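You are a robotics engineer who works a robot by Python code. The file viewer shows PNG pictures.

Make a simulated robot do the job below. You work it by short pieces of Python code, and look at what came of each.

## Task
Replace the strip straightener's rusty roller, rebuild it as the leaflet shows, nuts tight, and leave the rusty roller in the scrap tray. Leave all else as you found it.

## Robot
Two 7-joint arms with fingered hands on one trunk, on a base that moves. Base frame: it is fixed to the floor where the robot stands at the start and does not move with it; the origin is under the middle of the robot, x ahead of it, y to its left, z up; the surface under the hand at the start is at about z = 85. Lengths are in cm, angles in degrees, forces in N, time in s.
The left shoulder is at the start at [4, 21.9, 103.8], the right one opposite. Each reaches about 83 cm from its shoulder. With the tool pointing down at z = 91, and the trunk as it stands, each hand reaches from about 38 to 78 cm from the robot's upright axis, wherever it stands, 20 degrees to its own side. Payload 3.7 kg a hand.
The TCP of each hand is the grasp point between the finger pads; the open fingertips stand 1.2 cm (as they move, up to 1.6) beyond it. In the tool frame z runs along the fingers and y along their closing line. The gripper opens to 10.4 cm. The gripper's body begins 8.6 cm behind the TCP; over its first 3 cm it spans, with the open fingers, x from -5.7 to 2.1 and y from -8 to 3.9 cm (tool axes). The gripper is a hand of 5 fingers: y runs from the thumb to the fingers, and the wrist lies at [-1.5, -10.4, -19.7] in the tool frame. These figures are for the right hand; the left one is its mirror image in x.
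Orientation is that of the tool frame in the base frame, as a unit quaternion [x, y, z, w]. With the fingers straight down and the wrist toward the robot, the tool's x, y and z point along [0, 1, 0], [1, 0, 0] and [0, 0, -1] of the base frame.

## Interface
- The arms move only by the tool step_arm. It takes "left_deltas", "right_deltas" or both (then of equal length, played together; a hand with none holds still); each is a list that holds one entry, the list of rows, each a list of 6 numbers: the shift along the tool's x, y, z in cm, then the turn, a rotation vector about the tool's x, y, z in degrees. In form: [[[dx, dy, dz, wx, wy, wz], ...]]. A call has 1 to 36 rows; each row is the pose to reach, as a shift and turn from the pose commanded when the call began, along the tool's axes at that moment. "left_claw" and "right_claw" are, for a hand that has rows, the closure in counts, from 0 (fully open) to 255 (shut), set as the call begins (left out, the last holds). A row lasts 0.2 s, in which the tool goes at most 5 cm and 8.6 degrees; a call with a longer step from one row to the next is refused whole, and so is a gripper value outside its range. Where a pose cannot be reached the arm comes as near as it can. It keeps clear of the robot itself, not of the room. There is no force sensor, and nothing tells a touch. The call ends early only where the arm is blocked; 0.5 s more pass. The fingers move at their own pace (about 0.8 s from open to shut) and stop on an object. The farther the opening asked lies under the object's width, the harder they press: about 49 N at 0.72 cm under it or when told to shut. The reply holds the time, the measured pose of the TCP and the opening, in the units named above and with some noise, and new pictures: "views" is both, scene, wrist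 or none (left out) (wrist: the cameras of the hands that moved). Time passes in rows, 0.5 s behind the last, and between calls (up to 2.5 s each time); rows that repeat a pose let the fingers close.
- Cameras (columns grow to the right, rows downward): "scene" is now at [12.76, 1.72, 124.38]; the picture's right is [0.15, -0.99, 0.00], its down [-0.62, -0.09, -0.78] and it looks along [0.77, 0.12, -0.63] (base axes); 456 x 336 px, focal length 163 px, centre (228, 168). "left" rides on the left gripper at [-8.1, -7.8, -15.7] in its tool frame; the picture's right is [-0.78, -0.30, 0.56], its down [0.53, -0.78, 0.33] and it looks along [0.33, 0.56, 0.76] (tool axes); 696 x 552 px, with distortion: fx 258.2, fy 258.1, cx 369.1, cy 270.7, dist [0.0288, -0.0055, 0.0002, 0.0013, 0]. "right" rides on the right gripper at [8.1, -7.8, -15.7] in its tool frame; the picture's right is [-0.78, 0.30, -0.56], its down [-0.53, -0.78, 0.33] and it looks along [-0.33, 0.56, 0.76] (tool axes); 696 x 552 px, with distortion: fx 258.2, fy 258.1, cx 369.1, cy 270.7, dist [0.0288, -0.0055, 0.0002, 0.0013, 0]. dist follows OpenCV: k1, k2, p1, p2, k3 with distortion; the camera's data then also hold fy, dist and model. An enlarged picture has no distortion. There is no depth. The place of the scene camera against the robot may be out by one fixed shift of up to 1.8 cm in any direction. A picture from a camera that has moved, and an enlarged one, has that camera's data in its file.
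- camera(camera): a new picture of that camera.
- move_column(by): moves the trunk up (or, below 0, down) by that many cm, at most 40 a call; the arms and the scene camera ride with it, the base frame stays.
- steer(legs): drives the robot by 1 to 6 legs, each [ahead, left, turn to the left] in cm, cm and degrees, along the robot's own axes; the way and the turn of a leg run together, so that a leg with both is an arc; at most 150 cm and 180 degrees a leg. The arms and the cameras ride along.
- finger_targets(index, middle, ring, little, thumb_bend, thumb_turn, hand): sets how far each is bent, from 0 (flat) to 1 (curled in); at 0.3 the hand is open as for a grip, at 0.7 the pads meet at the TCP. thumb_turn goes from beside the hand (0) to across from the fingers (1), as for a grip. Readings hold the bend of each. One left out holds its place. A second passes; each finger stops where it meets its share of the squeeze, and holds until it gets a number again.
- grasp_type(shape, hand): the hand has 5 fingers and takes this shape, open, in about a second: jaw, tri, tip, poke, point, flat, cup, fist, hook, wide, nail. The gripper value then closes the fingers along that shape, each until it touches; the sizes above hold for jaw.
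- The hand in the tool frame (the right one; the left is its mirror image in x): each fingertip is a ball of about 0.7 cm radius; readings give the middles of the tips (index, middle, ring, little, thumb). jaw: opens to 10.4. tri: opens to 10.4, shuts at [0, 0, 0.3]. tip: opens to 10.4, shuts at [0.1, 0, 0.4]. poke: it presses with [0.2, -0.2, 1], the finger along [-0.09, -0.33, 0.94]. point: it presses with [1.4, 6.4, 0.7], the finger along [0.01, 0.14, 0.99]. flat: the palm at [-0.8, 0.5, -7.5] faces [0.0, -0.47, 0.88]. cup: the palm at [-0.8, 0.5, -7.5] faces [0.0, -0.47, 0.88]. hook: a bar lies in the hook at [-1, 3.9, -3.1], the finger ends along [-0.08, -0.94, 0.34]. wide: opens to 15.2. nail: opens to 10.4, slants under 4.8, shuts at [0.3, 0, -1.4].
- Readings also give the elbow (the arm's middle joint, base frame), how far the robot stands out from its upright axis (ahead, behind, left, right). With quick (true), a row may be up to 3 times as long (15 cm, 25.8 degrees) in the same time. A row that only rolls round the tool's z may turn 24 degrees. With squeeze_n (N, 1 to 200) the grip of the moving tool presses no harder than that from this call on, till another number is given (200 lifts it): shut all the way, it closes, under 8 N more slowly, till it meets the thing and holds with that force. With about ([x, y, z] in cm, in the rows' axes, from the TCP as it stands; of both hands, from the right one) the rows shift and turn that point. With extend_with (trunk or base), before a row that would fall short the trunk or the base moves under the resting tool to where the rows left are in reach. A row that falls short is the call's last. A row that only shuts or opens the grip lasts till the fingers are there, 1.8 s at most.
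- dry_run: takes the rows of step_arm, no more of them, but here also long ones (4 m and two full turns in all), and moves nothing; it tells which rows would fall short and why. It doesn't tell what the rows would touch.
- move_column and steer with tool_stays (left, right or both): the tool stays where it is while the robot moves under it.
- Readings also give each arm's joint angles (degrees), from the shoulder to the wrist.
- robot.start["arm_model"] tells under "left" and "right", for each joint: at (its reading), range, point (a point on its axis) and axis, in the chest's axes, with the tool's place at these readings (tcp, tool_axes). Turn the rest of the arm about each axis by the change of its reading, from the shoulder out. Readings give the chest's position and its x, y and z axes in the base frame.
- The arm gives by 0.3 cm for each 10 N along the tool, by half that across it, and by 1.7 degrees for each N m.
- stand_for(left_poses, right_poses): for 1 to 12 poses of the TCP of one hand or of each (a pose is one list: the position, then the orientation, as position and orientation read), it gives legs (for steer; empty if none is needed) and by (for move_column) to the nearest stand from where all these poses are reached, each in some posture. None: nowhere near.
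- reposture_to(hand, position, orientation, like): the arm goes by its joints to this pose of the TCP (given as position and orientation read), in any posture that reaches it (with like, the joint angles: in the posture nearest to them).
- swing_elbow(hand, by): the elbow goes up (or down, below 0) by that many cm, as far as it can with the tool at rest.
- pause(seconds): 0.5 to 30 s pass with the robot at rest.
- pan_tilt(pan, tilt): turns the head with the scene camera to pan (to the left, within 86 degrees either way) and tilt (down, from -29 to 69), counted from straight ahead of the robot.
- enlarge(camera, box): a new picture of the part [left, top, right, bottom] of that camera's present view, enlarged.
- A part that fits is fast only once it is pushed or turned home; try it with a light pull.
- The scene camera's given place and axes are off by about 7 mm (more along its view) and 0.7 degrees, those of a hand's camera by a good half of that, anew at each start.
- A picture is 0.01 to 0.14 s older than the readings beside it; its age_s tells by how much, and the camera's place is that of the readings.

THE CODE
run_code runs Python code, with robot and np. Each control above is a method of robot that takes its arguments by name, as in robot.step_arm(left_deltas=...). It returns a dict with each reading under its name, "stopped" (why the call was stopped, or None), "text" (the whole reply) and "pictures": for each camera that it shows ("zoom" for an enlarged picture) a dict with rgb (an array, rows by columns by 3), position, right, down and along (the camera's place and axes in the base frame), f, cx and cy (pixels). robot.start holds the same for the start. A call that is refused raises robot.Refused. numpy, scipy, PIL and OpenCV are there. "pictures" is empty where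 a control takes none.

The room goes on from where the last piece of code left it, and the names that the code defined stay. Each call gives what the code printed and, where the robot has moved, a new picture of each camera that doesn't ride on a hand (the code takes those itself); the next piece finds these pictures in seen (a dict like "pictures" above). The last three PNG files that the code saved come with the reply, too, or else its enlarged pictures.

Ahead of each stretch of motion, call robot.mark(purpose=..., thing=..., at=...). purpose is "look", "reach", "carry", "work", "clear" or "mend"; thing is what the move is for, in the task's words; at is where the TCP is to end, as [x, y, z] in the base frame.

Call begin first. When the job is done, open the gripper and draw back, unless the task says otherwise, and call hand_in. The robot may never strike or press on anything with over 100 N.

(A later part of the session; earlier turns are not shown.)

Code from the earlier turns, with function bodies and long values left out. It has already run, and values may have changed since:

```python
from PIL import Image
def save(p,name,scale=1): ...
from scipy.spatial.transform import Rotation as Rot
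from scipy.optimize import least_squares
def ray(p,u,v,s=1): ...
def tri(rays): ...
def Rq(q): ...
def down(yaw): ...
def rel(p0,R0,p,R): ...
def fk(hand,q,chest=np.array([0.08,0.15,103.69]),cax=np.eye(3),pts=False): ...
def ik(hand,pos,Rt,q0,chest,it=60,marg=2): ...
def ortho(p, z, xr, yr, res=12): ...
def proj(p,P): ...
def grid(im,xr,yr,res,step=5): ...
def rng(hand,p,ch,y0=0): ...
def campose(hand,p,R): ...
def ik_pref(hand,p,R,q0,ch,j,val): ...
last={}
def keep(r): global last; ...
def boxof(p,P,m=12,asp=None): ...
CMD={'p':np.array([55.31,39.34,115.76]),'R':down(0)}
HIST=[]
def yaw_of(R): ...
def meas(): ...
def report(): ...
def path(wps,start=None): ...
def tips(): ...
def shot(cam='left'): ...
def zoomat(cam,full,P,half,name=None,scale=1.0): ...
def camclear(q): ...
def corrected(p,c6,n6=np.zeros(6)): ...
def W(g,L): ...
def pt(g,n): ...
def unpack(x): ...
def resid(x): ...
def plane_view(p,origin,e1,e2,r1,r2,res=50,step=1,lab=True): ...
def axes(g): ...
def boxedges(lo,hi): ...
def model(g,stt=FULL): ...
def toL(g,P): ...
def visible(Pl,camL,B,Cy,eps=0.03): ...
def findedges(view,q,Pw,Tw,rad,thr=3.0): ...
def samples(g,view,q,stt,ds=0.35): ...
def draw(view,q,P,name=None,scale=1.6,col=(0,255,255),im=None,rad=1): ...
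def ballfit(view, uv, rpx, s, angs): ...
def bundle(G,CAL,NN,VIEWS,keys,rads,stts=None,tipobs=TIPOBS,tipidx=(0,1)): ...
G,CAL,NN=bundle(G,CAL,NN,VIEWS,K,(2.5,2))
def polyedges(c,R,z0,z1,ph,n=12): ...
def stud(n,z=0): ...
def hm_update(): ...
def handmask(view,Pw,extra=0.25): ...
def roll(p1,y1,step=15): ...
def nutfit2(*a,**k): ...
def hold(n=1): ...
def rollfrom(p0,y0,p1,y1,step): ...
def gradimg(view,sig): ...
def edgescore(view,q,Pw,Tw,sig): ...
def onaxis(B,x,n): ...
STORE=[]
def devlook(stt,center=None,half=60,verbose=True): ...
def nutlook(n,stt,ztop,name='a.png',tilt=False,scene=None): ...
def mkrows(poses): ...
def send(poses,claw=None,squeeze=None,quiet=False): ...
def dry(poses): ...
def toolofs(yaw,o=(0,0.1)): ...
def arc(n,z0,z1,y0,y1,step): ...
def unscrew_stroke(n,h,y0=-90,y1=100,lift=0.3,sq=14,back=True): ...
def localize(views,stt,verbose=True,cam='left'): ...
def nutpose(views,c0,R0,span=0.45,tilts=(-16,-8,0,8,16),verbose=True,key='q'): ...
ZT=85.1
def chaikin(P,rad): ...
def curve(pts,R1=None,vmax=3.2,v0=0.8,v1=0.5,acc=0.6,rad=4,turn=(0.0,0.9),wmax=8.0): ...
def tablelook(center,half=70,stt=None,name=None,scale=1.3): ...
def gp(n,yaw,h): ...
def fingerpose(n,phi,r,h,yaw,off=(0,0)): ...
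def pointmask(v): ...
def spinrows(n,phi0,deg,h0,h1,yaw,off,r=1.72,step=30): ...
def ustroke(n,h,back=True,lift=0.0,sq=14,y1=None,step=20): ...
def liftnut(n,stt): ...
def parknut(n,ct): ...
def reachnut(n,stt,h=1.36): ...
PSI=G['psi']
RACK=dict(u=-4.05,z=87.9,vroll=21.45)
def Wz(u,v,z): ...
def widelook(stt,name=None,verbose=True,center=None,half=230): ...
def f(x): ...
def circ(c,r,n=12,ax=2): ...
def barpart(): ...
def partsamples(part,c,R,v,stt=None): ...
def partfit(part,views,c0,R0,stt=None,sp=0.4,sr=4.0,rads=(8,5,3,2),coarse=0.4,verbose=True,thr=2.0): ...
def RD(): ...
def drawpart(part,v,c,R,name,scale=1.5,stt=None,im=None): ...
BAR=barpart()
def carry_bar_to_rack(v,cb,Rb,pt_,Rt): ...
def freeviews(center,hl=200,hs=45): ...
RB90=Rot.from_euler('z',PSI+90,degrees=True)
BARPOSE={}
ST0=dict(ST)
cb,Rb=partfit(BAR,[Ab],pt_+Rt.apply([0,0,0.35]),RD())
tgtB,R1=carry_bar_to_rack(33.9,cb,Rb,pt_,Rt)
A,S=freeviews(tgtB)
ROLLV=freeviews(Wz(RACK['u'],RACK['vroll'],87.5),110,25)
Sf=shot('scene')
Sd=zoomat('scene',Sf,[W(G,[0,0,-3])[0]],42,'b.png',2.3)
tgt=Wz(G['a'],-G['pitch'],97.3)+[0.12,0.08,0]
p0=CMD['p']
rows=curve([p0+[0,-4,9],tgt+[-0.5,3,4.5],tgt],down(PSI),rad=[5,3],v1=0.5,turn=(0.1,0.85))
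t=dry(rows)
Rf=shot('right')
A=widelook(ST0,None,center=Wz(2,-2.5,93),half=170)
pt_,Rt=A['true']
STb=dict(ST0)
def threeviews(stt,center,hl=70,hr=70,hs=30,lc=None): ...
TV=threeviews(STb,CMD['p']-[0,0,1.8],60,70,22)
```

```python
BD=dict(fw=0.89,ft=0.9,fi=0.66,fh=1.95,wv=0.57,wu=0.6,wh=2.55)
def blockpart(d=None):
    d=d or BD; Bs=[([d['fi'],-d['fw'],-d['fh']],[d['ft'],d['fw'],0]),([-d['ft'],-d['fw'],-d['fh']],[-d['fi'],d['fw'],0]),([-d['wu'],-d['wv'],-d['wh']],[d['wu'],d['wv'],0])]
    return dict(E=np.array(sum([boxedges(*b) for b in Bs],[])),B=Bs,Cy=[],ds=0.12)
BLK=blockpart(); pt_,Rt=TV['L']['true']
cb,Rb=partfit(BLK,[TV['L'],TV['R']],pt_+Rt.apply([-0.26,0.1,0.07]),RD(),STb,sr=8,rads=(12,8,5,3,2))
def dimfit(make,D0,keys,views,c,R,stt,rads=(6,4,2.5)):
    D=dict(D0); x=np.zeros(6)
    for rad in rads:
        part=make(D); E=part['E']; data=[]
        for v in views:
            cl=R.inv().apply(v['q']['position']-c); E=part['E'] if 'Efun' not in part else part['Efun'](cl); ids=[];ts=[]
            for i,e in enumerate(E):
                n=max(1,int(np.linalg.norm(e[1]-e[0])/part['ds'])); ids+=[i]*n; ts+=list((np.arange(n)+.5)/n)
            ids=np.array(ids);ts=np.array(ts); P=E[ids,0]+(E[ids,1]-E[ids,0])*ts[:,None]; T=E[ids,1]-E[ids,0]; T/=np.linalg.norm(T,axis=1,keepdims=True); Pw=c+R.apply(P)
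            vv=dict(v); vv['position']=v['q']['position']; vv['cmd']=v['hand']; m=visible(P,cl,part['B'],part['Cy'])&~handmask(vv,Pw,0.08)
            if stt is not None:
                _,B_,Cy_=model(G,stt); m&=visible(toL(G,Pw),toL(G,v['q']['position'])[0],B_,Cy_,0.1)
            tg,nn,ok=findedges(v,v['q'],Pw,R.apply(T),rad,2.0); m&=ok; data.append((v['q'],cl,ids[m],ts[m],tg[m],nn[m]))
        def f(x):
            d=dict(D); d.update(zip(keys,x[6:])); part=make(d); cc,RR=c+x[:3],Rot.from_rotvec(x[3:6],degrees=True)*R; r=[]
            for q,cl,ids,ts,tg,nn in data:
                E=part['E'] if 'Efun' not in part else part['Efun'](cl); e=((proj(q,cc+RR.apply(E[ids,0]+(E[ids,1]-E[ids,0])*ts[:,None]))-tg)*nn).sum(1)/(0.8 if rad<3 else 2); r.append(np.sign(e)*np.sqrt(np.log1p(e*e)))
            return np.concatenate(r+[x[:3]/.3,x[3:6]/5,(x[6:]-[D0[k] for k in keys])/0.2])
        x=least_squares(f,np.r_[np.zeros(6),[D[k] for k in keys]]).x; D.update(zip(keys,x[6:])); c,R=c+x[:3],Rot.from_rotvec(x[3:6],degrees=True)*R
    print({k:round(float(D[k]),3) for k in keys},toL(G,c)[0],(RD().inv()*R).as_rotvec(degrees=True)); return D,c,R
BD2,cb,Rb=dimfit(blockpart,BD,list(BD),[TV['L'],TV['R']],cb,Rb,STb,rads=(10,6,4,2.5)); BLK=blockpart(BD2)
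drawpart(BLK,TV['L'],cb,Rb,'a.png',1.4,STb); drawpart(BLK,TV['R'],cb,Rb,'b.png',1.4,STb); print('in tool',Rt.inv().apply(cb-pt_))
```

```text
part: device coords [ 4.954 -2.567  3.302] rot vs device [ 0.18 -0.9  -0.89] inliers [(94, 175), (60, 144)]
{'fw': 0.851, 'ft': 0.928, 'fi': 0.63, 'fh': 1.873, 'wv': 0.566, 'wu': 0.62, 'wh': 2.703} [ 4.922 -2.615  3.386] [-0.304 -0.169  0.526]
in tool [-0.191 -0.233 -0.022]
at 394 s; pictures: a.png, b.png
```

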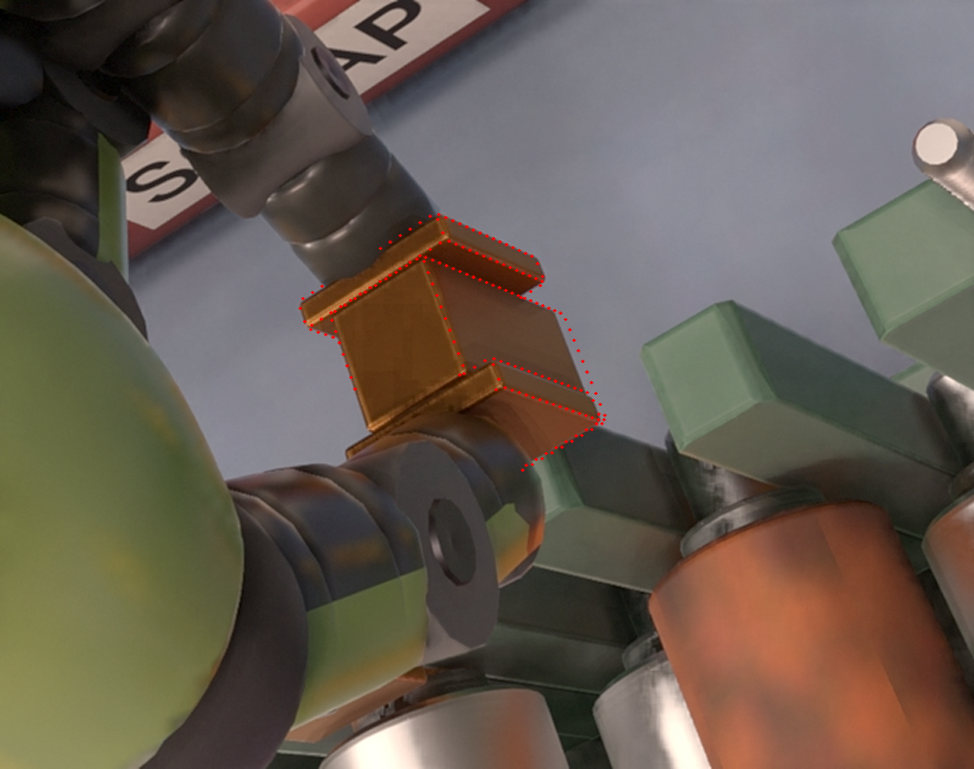

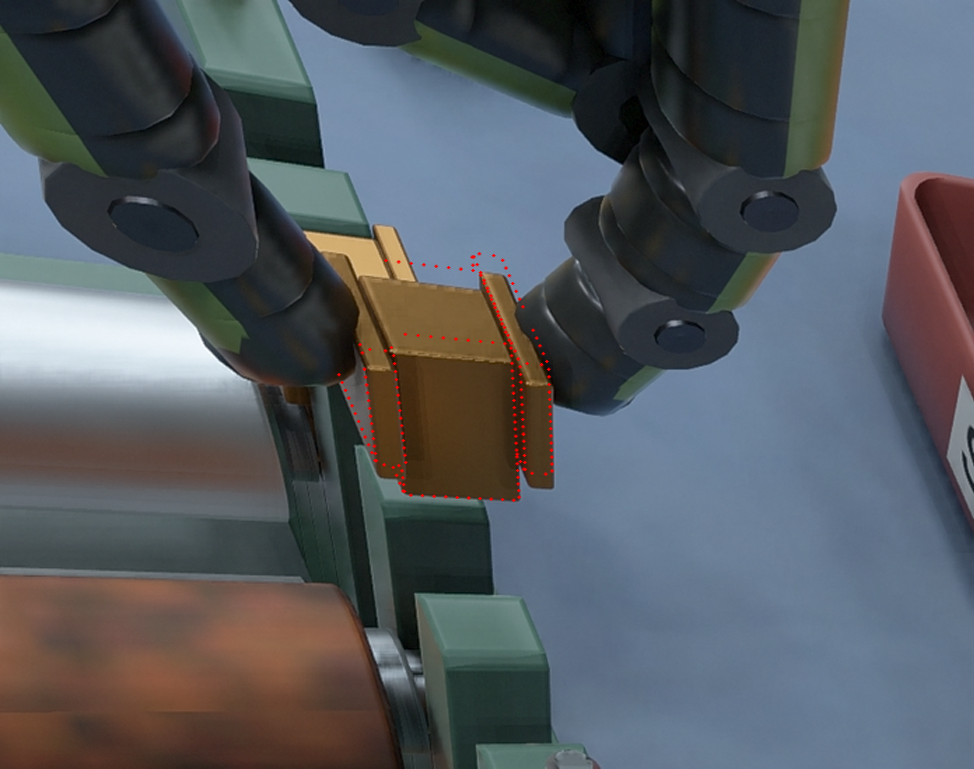

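```python
for nm,a,b in [('far flange top outer',(439,214),(551,383)),('near flange top outer',(502,388),(367,368)),('web top far',(428,262),(509,360)),('web top near',(465,375),(392,350)),('web bottom far',(558,311),(519,500)),('near flange bottom outer',(599,421),(374,476)),('far flange bottom outer',(538,254),(553,487)),('stud tip',(935,143),(565,764))]:
    X,e=tri([ray(TV['L']['q'],*a,1.4),ray(TV['R']['q'],*b,1.4)]); print(nm,toL(G,X)[0],e)
print(TV['L']['n6'],TV['R']['n6'])
draw(TV['RA'],TV['RA']['q'],samples(G,TV['RA'],TV['RA']['q'],STb)[2],'a.png',1.5); draw(TV['LA'],TV['LA']['q'],samples(G,TV['LA'],TV['LA']['q'],STb)[2],'b.png',1.5);
```

```text
far flange top outer [ 5.934 -3.391  3.085] [0.06, 0.06]
near flange top outer [ 4.099 -3.334  2.995] [0.06, 0.06]
web top far [ 5.568 -3.101  3.09 ] [0.04, 0.04]
web top near [ 4.416 -3.013  2.98 ] [0.05, 0.05]
web bottom far [ 5.583 -3.165  0.685] [0.03, 0.03]
near flange bottom outer [ 4.036 -3.408  1.28 ] [0.07, 0.07]
far flange bottom outer [ 5.904 -3.477  1.343] [0.06, 0.06]
stud tip [ 4.914 -7.501  0.865] [0.11, 0.11]
[ 0.169  0.106  0.208 -0.135  0.174  0.094] [-0.071 -0.083  0.019  0.256 -0.059  0.026]
at 394 s; pictures: a.png, b.png
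```

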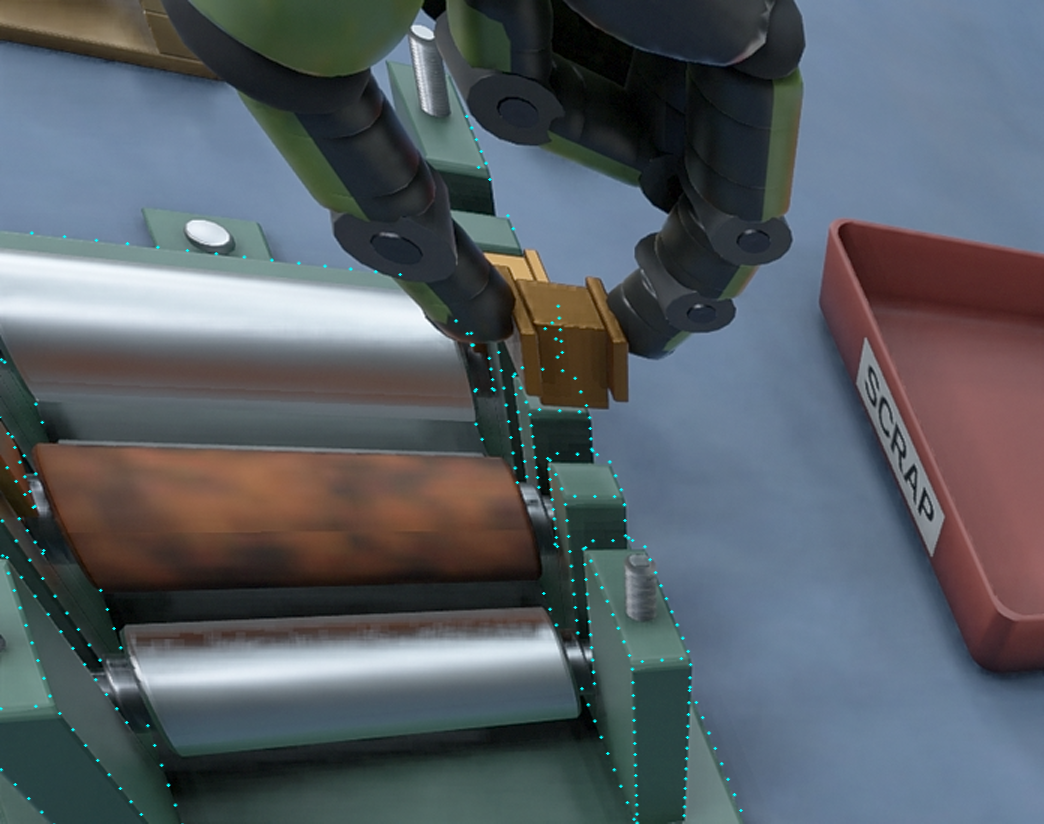

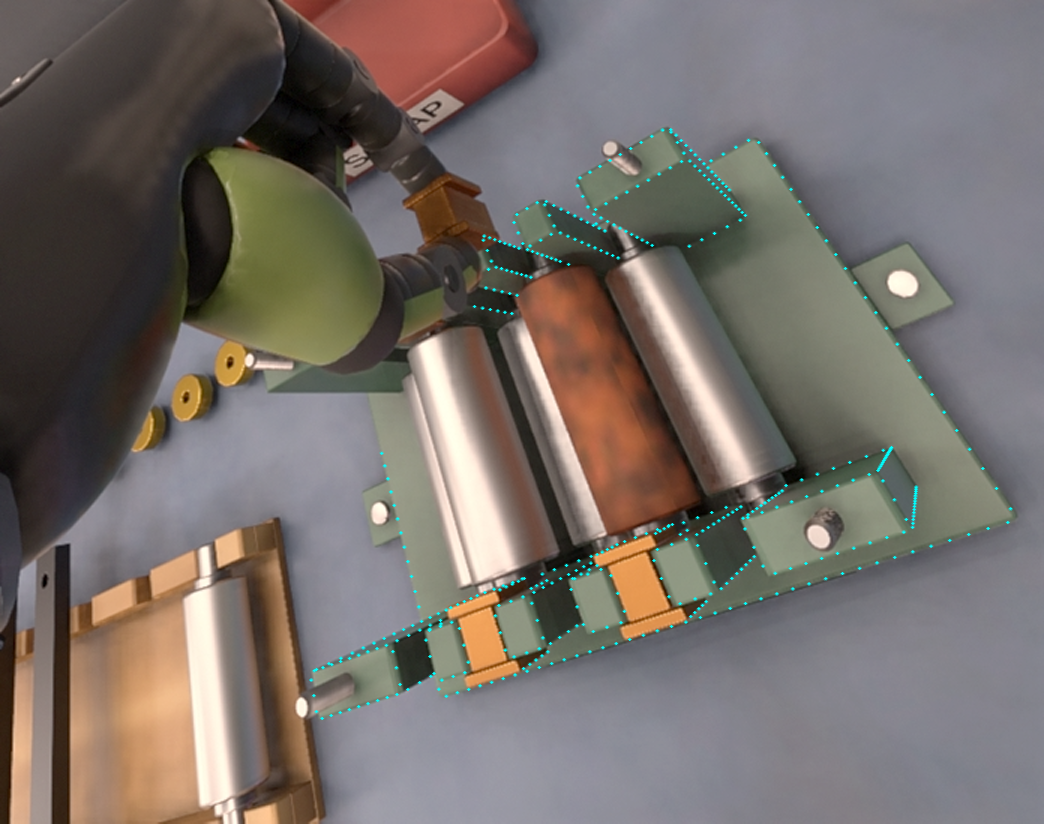

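```python
BD.update(fh=1.78,wh=2.4,ft=0.92,fi=0.67,wv=0.59)
BD,cb,Rb=dimfit(blockpart,BD,list(BD),[TV['L'],TV['R']],W(G,[5.0,-2.5,3.06])[0],RD(),STb,rads=(8,5,3.5,2.5)); BLK=blockpart(BD)
a=drawpart(BLK,TV['L'],cb,Rb,None,1.4,STb); b=drawpart(BLK,TV['R'],cb,Rb,None,1.4,STb); Image.fromarray(np.hstack([a[150:550,250:700],b[200:600,250:700]])).save('a.png'); cin=Rt.inv().apply(cb-pt_); print('in tool',cin)
BPARK={1:np.array([67.0,27.7]),-1:np.array([61.6,28.2])}
def parkblock(su,cin):
    pp=BPARK[su]; z=ZT+BD['wh']+cin[2]+0.0; p0=CMD['p']
    rows=curve([[p0[0]+1,p0[1]+3,101.8],[pp[0]-0.3,pp[1],101],[pp[0],pp[1],93],[pp[0],pp[1],z+0.45]],down(PSI),rad=[2,4,2],v1=0.4,acc=0.45); t=dry(rows); assert t.startswith('every')
    send(rows); print(tips()[[0,4]].tolist()); return np.array([pp[0],pp[1],z])
pz=parkblock(1,cin)
A,S=freeviews(pz-[0,0,1],60,20)
cb,Rb=partfit(BLK,[A,S],meas()[0]+meas()[1].apply(cin),RD(),None,sr=5,rads=(8,5,3,2),coarse=0.3); print('bottom z',cb[2]-BD['wh']); drawpart(BLK,A,cb,Rb,'b.png',1.2); drawpart(BLK,S,cb,Rb,'c.png',1.8);
```

```text
{'fw': 0.847, 'ft': 0.936, 'fi': 0.633, 'fh': 1.867, 'wv': 0.573, 'wu': 0.618, 'wh': 2.7} [ 4.919 -2.622  3.386] [-0.011 -0.189  0.956]
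in tool [-0.199 -0.235 -0.022]
t=397.2 cmd [67.   27.7  88.23] yaw -4.0 | meas-cmd [-0.12 -0.11 -0.21] [-0.16  0.17 -0.14] | open 1.59 | q [98, 47, -112, 93, 64, -48, 56] chest z 113.59
[[0.01, 1.54, 0.42], [0.06, -1.4, 0.2]]
part: device coords [11.279 14.937 -8.049] rot vs device [ 0.74 -0.86 -0.16] inliers [(124, 181), (64, 151)]
bottom z 85.24250437151588
at 397 s; pictures: scene, a.png, b.png, c.png
```

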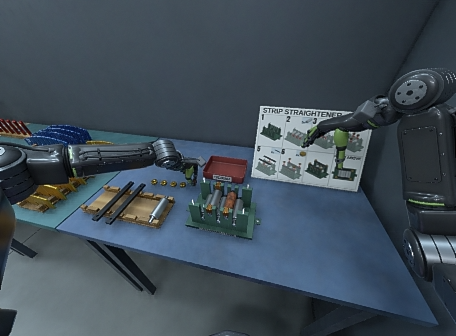

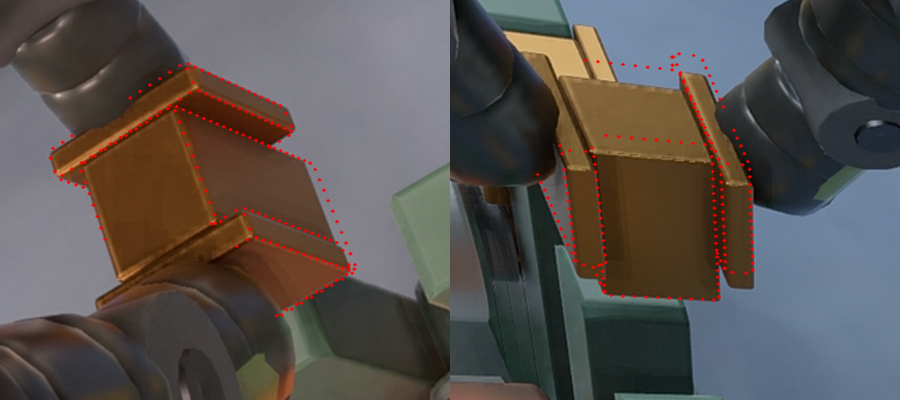

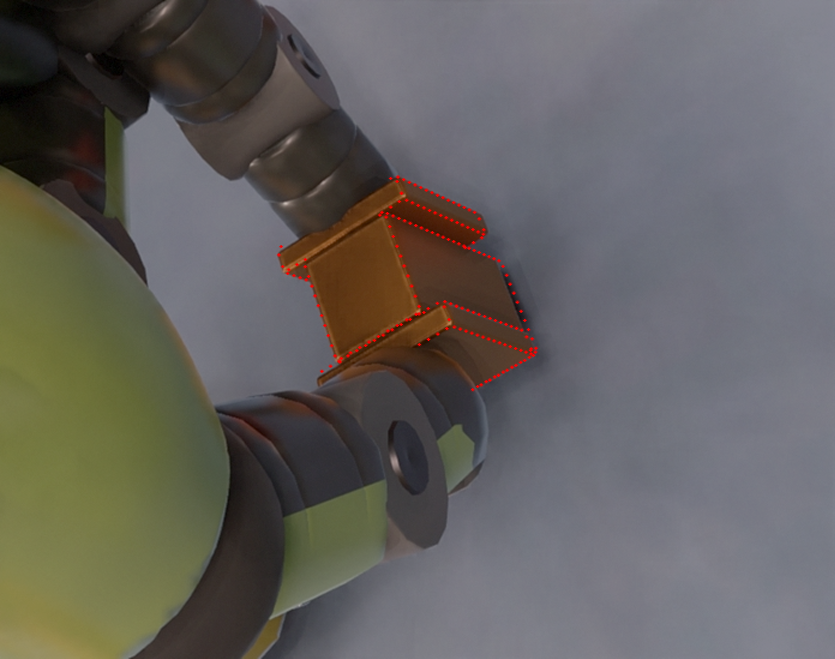

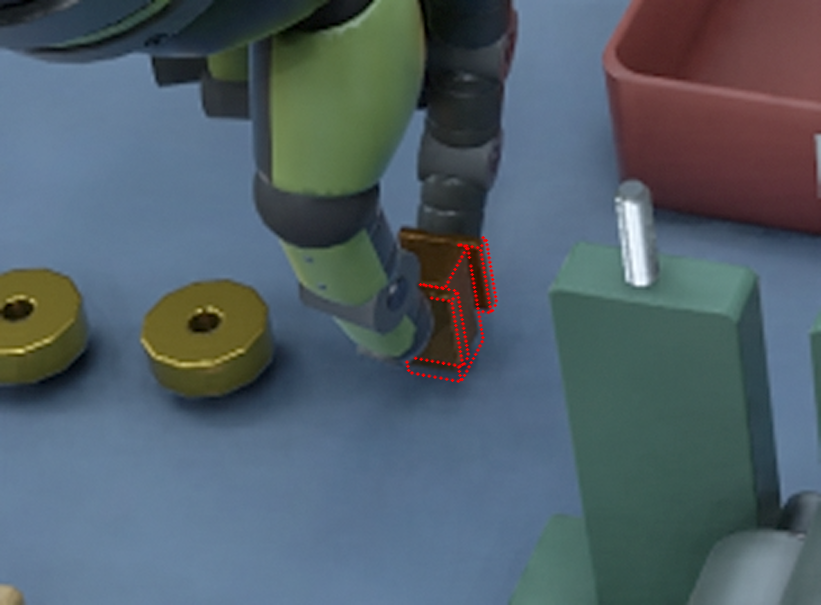

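```python
pz=np.array([67,27.7,87.82])
send(path([(pz,CMD['R'],0.21)]))
robot.mark(purpose='clear',thing='far block over the rusty roller',at=[67,27.7,91.5])
send(hold(1)+path([(pz+[0,0,1.0],CMD['R'],1.0),(pz+[0,0,3.7],CMD['R'],1.4)]),claw=172)
Ak,Sk=freeviews(np.array([66.7,27.6,86.5]),58,20); save(Ak,'a.png',1.5); save(Sk,'b.png',2.0)
```

```text
t=398.1 cmd [67.   27.7  87.82] yaw -4.0 | meas-cmd [-0.1   0.01 -0.17] [-0.16  0.17 -0.14] | open 1.59 | q [97, 47, -112, 93, 63, -48, 56] chest z 113.59
t=400.1 cmd [67.   27.7  91.52] yaw -4.0 | meas-cmd [ 0.01 -0.11  0.03] [-0.16  0.17 -0.14] | open 3.54 | q [102, 48, -111, 94, 68, -51, 53] chest z 113.59
at 400 s; pictures: scene, a.png, b.png
```

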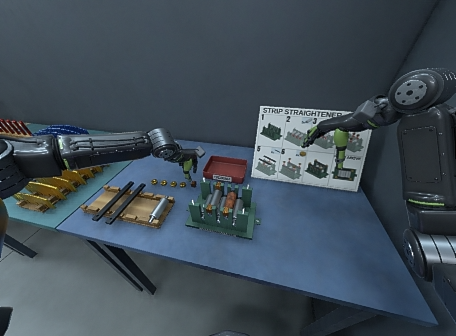

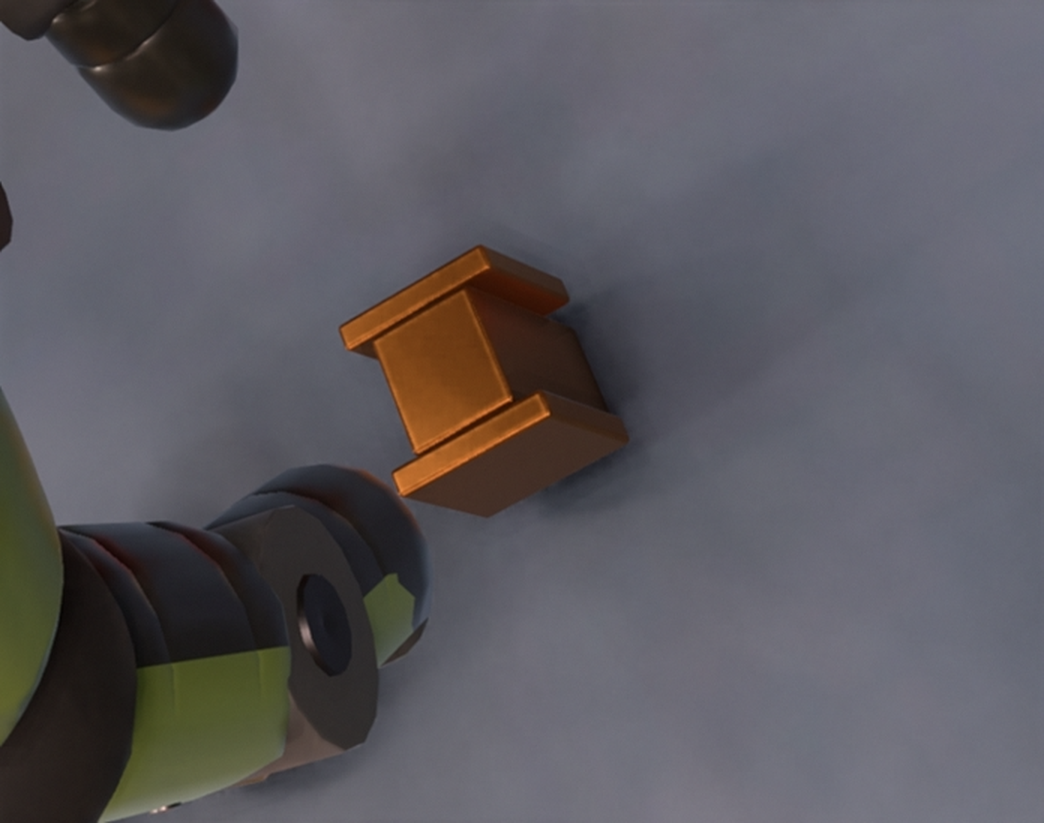

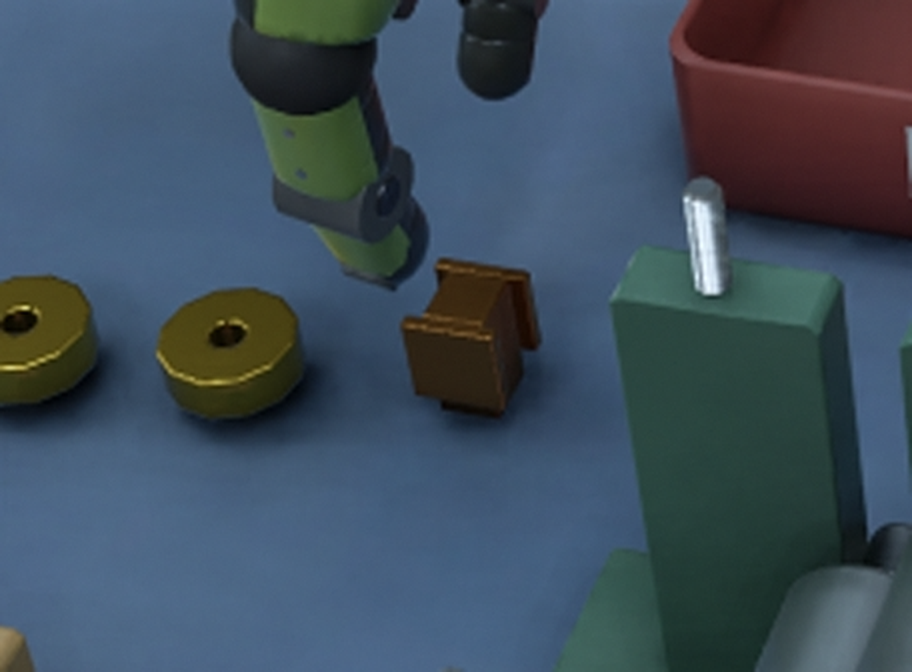

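```python
def bp(d,n):
    s=dict(o=d['ft'],i=d['fi'])
    if n[0]=='F': return np.array([(1 if n[1]=='f' else -1)*s[n[2]],(1 if n[3]=='l' else -1)*d['fw'],0 if n[4]=='t' else -d['fh']])
    return np.array([(1 if n[1]=='f' else -1)*d['wu'],(1 if n[2]=='l' else -1)*d['wv'],0 if n[3]=='t' else -d['wh']])
ob=[(Ak,1.5,dict(Ffolt=(339,326),Ffort=(481,245),Ffirt=(492,266),Ffilt=(348,350),Fforb=(564,281),Ffirb=(570,303),Fnilt=(391,472),Fnirt=(542,391),Fnort=(552,414),Fnolt=(401,497),Fnorb=(629,440),Fnolb=(488,517),Wflt=(375,343),Wfrt=(469,289),Wnrt=(513,401),Wnlt=(416,453),Wfrb=(575,332))),
(Sk,2.0,dict(Fnolt=(402,323),Fnort=(493,335),Fnolb=(417,395),Fnorb=(503,406),Ffolt=(437,260),Ffort=(530,272),Fforb=(541,343),Wnlb=(442,409),Wnrb=(502,417)))]
ks=list(BD)
def f(x):
    d=dict(zip(ks,x[4:])); R=Rot.from_euler('z',x[3],degrees=True); r=[]
    for v,s,o in ob:
        for n,uv in o.items(): r+=list(proj(v['q'],x[:3]+R.apply(bp(d,n)))[0]-((np.array(uv)+.5)/s-.5))
    return np.array(r)
s=least_squares(f,np.r_[66.7,27.5,87.5,-4,[BD[k] for k in ks]],loss='soft_l1'); BD=dict(zip(ks,s.x[4:])); print(s.x[:4],{k:round(float(v),3) for k,v in BD.items()},np.std(s.fun)); BLK=blockpart(BD)
BLKPOSE={1:(s.x[:3].copy(),Rot.from_euler('z',s.x[3],degrees=True))}
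partfit(BLK,[Ak,Sk],*BLKPOSE[1],None,rads=(5,3,2),coarse=0); partfit(BLK,[TV['L'],TV['R']],W(G,[5.0,-2.5,3.06])[0],RD(),STb,rads=(5,3,2),coarse=0)
tgt=Wz(-G['a'],-G['pitch'],95.0)+[0.12,0.05,0]; p0=CMD['p']
rows=curve([p0+[-1,-1,10],tgt+[1.5,1.5,6.5],tgt+[0,0,3],tgt],down(PSI),rad=[5,3,1],v1=0.3,acc=0.5); t=dry(rows); print(len(rows),t); assert t.startswith('every')
robot.mark(purpose='reach',thing='near block over the rusty roller',at=[float(v) for v in tgt])
send(rows)
A=widelook(STb,'a.png',center=Wz(-2,-2.5,93),half=150); pt_,Rt=A['true']; print('block top centre in tool',Rt.inv().apply(Wz(-G['a'],-2.5,95.02)-pt_))
```

```text
[66.841 27.635 87.398 -4.276] {'fw': 0.876, 'ft': 0.905, 'fi': 0.662, 'fh': 1.79, 'wv': 0.571, 'wu': 0.595, 'wh': 2.404} 0.7798793377170141
part: device coords [11.056 15.151 -8.628] rot vs device [-0.49 -0.39  0.09] inliers [(119, 221), (178, 237)]
part: device coords [ 4.968 -2.578  3.265] rot vs device [-0.48  0.12 -0.16] inliers [(79, 147), (76, 134)]
16 every row is in reach
t=403.6 cmd [49.83 11.22 95.  ] yaw -4.0 | meas-cmd [-0.08 -0.19  0.01] [-0.16  0.17 -0.14] | open 3.54 | q [111, 33, -110, 129, 61, -75, 99] chest z 113.77
true TCP [49.84 11.11 95.01] true-cmd [ 0.01 -0.11  0.01] [-0.25  0.21 -0.11] inliers 207 of 300
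block top centre in tool [ 0.049 -0.129 -0.011]
at 404 s; pictures: scene, a.png
```

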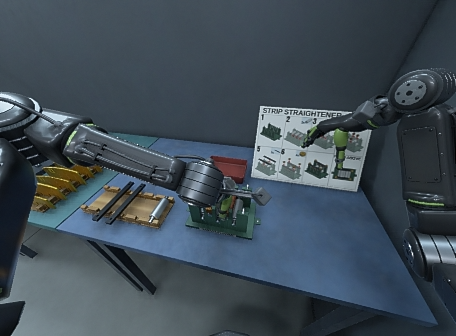

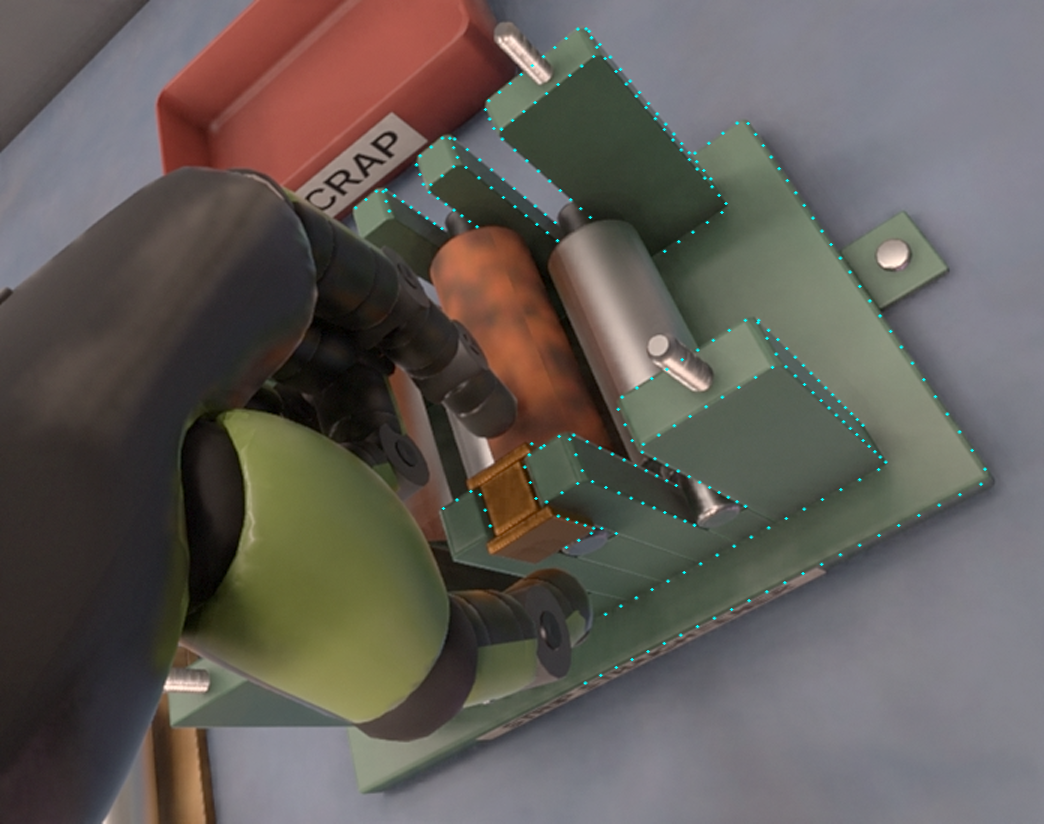

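```python
send([(CMD['p']+[-0.04,0,-0.08],CMD['R'])]*2,claw=255,squeeze=10,quiet=True)
if last['left_opening']>1.7: send(hold(1),quiet=True)
report(); print(tips()[[0,4]].tolist())
robot.mark(purpose='carry',thing='near block over the rusty roller',at=[61.6,28.2,87.6])
send(path([(CMD['p']+[0,0,2.4],CMD['R'],0.5),(CMD['p']+[0,0,4.2],CMD['R'],0.9)])); print(tips()[[0,4]].tolist())
STb=dict(ST0); STb['blocks']=((-1,1),(1,1)); CUR=STb
TV2=threeviews(STb,CMD['p']-[0,0,1.8],60,70,22); pt_,Rt=TV2['L']['true']
cb,Rb=partfit(BLK,[TV2['L']],pt_+Rt.apply([0,0,0.0]),RD(),STb,sp=0.15,rads=(8,5,3,2),coarse=0.3); cin=Rt.inv().apply(cb-pt_); print(cin)
drawpart(BLK,TV2['L'],cb,Rb,'a.png',1.3); drawpart(BLK,TV2['S'],cb,Rb,'b.png',1.8); 
```

```text
t=405.7 cmd [49.79 11.22 94.92] yaw -4.0 | meas-cmd [-0.08 -0.09  0.02] [-0.07  0.25 -0.14] | open 1.26 | q [111, 33, -110, 129, 60, -75, 99] chest z 113.77
[[-0.01, 1.38, 0.37], [-0.02, -1.56, 0.22]]
t=408.1 cmd [49.79 11.22 99.12] yaw -4.0 | meas-cmd [-0.09 -0.01 -0.08] [-0.07  0.25 -0.14] | open 1.16 | q [115, 34, -105, 128, 68, -77, 94] chest z 113.76
[[-0.01, 1.38, 0.37], [-0.02, -1.56, 0.22]]
true TCP [49.69 11.15 99.17] true-cmd [-0.1  -0.07  0.05] [-0.23  0.31 -0.09] inliers 294 of 451
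quality (294, 451) (335, 463) (546, 669)
part: device coords [-5.021 -2.584  3.274] rot vs device [-1.15  0.16 -0.25] inliers [(111, 158)]
[-0.066 -0.105 -0.098]
at 408 s; pictures: scene, a.png, b.png
```

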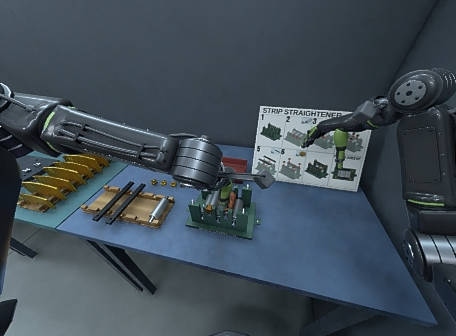

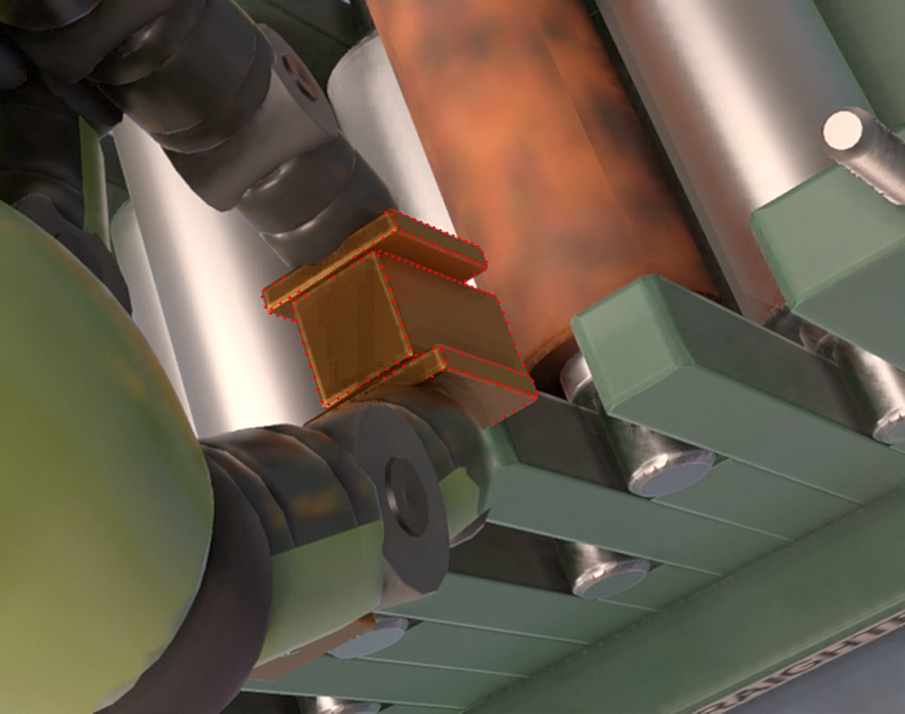

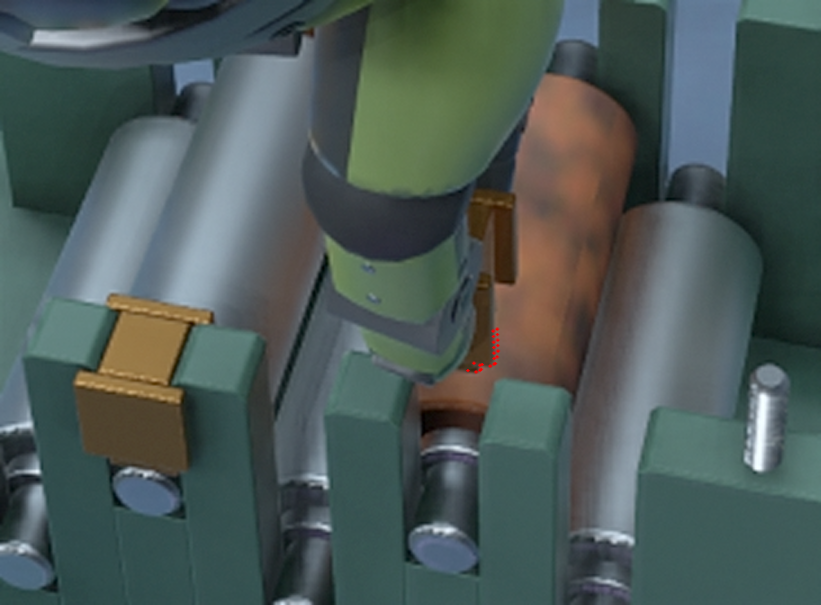

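```python
ZT=85.05
pz=parkblock(-1,np.array([0,0,0.05]))
send(path([(pz,CMD['R'],0.23)]))
robot.mark(purpose='clear',thing='near block over the rusty roller',at=[61.6,28.2,91.2])
send(hold(1)+path([(pz+[0,0,1.0],CMD['R'],1.0),(pz+[0,0,3.7],CMD['R'],1.4)]),claw=172)
Ak,Sk=freeviews(np.array([61.5,28.1,86.5]),58,20)
BLKPOSE[-1]=partfit(BLK,[Ak,Sk],np.array([61.5,28.1,87.42]),RD(),None,rads=(8,5,3,2),coarse=0.4); drawpart(BLK,Ak,*BLKPOSE[-1],'a.png',1.2)
# roller model
RDm=dict(rr=1.5,rl=3.75,cr=0.9,cl=4.2,jr=0.6,jl=5.6)
def rollerpart(d=None):
    d=d or RDm
    def Efun(cl):
        E=[]; dd=np.hypot(cl[1],cl[2]); a0=np.arctan2(cl[2],cl[1])
        for r,x0,x1 in ((d['rr'],-d['rl']+.1,d['rl']-.1),(d['jr'],d['cl'],d['jl']-.1),(d['jr'],-d['jl']+.1,-d['cl'])):
            for s in (-1,1):
                a=a0+s*np.arccos(r/dd); E.append((np.array([x0,r*np.cos(a),r*np.sin(a)]),np.array([x1,r*np.cos(a),r*np.sin(a)])))
        for r,x in ((d['rr'],d['rl']),(d['cr'],d['cl']),(d['jr'],d['jl'])):
            for s in (-1,1): E+=circ([s*(x-0.03),0,0],r-0.03,24,0)
        return np.array(E)
    return dict(Efun=Efun,E=None,B=[],Cy=[(0,np.zeros(2),d['rr']-.06,-d['rl']+.05,d['rl']-.05),(0,np.zeros(2),d['cr']-.06,-d['cl']+.05,d['cl']-.05),(0,np.zeros(2),d['jr']-.06,-d['jl']+.05,d['jl']-.05)],ds=0.2)
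ROL=rollerpart()
An,Sn=freeviews(Wz(RACK['u'],RACK['vroll'],87.5),130,28)
cr_,Rr_=partfit(ROL,[An,Sn,ROLLV[0]],Wz(RACK['u'],RACK['vroll'],87.5),RD(),None,sr=1)
RDm,cr_,Rr_=dimfit(rollerpart,RDm,list(RDm),[An,Sn,ROLLV[0]],cr_,Rr_,None); ROL=rollerpart()
drawpart(ROL,ROLLV[0],cr_,Rr_,'b.png',1.3); drawpart(ROL,Sn,cr_,Rr_,'c.png',1.8);
```

```text
t=412.4 cmd [61.6  28.2  87.95] yaw -4.0 | meas-cmd [ 0.06 -0.05  0.08] [-0.16  0.17 -0.14] | open 1.15 | q [101, 54, -115, 107, 57, -51, 63] chest z 113.68
[[-0.01, 1.38, 0.37], [-0.02, -1.56, 0.22]]
t=413.3 cmd [61.6 28.2 87.5] yaw -4.0 | meas-cmd [-0.12 -0.14 -0.03] [-0.16  0.17 -0.14] | open 1.14 | q [100, 54, -115, 106, 56, -50, 64] chest z 113.68
t=415.4 cmd [61.6 28.2 91.2] yaw -4.0 | meas-cmd [-0.21 -0.12 -0.07] [-0.16  0.17 -0.14] | open 3.26 | q [104, 55, -113, 108, 62, -54, 60] chest z 113.68
part: device coords [ 5.43  15.044 -8.332] rot vs device [-0.13 -0.1   0.48] inliers [(164, 224), (167, 240)]
part: device coords [-3.962 21.5   -8.425] rot vs device [ 2.29  0.1  -0.05] inliers [(38, 67), (88, 152), (86, 143)]
{'rr': 1.493, 'rl': 3.788, 'cr': 0.788, 'cl': 4.252, 'jr': 0.554, 'jl': 5.569} [-3.937 21.501 -8.425] [ 2.251 -0.179  0.041]
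at 415 s; pictures: scene, a.png, b.png, c.png
```

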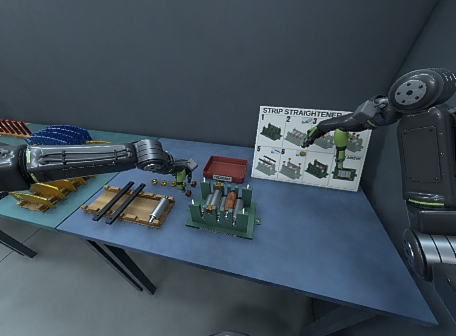

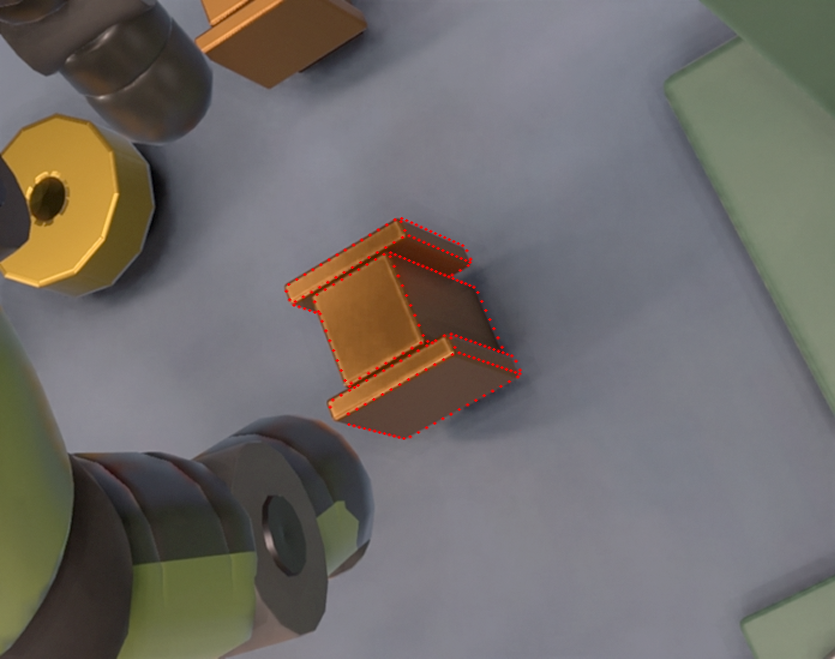

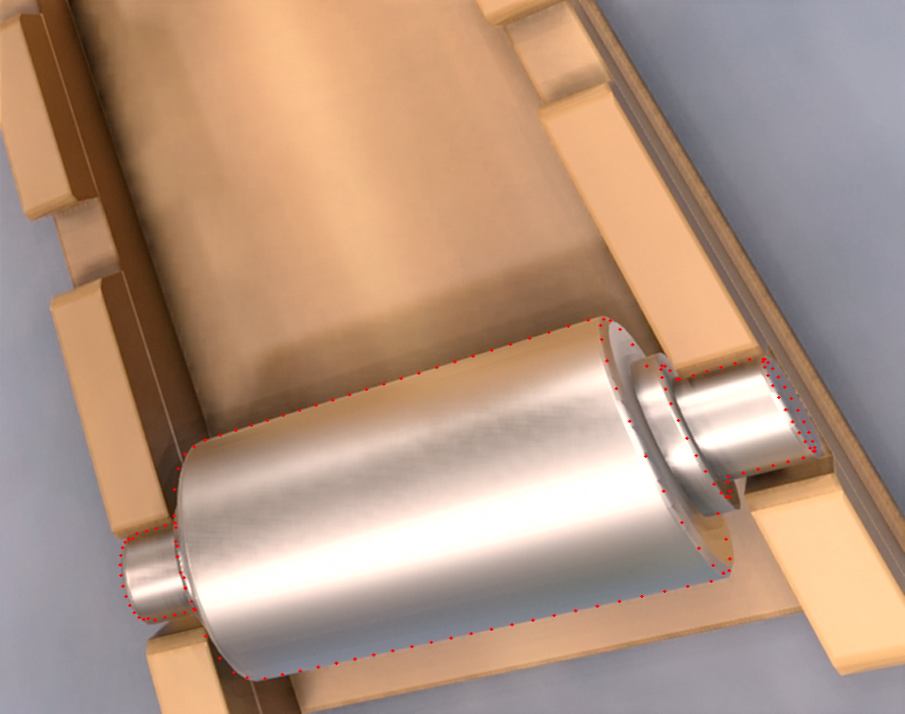

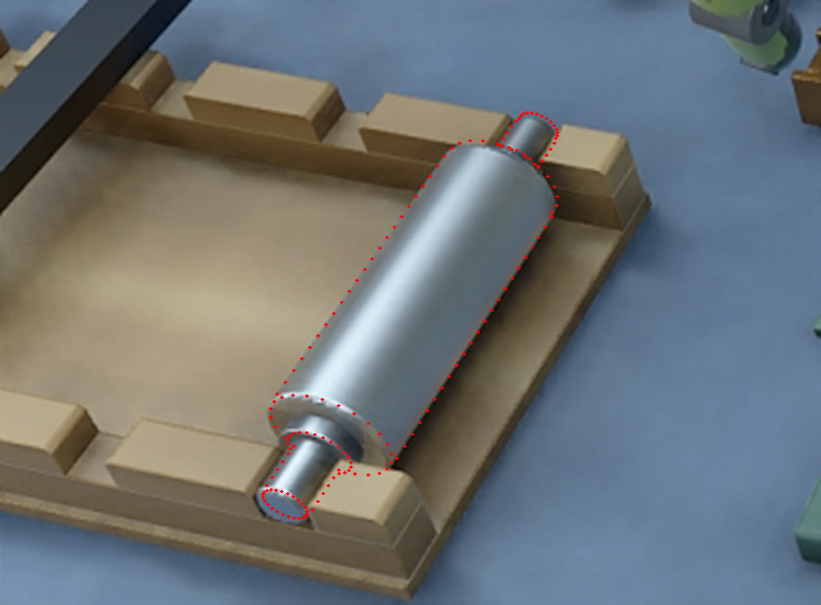

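```python
NEWROLL=(cr_.copy(),RD())
Rf=shot('right'); RA=zoomat('right',Rf,[Wz(2,0,92)],130); localize([RA],STb,False,'right'); Sf=shot('scene'); SA=zoomat('scene',Sf,[Wz(0,0,92)],42); localize([SA],STb,False,'scene')
for v in (RA,SA): v['hand']=meas()
STr=dict(STb); STr['upper']=(1,)
cq,Rq_=partfit(ROL,[RA,SA,TV2['LA']],Wz(0,-2.5,91.87),RD(),STr,sr=1,coarse=0.2,rads=(5,3,2)); drawpart(ROL,RA,cq,Rq_,'a.png',1.3,STr)
# knuckles seen earlier by the scene camera with the hand at yaw 86 over the rack
Sx=S  # last free view
h=[x for x in HIST if abs(x[0][1]-47.27)<0.1][-1]; print(h[0],h[4]['left_fingertips'])
Sk_=ROLLV[1]; 
Lf=shot(); TRY=zoomat('left',Lf,[[78,16,87]],90,'b.png',1.3); TRY['q']=corrected(TRY,CAL['left'])
TRS=zoomat('scene',Sf,[[78,16,87]],32,'c.png',2.0); TRS['q']=corrected(TRS,CAL['scene'],SA['n6'])
```

```text
part: device coords [-0.047 -2.527 -3.95 ] rot vs device [0.  0.2 0.1] inliers [(69, 97), (84, 108), (71, 100)]
[53.182 47.272 92.859] [[-0.85, 2.39, 0.44], [0.77, 2.28, 0.4], [2.47, -0.72, -5.46], [3.61, -0.77, -6.28], [0.0, -2.51, 0.3]]
at 415 s; pictures: a.png, b.png, c.png
```

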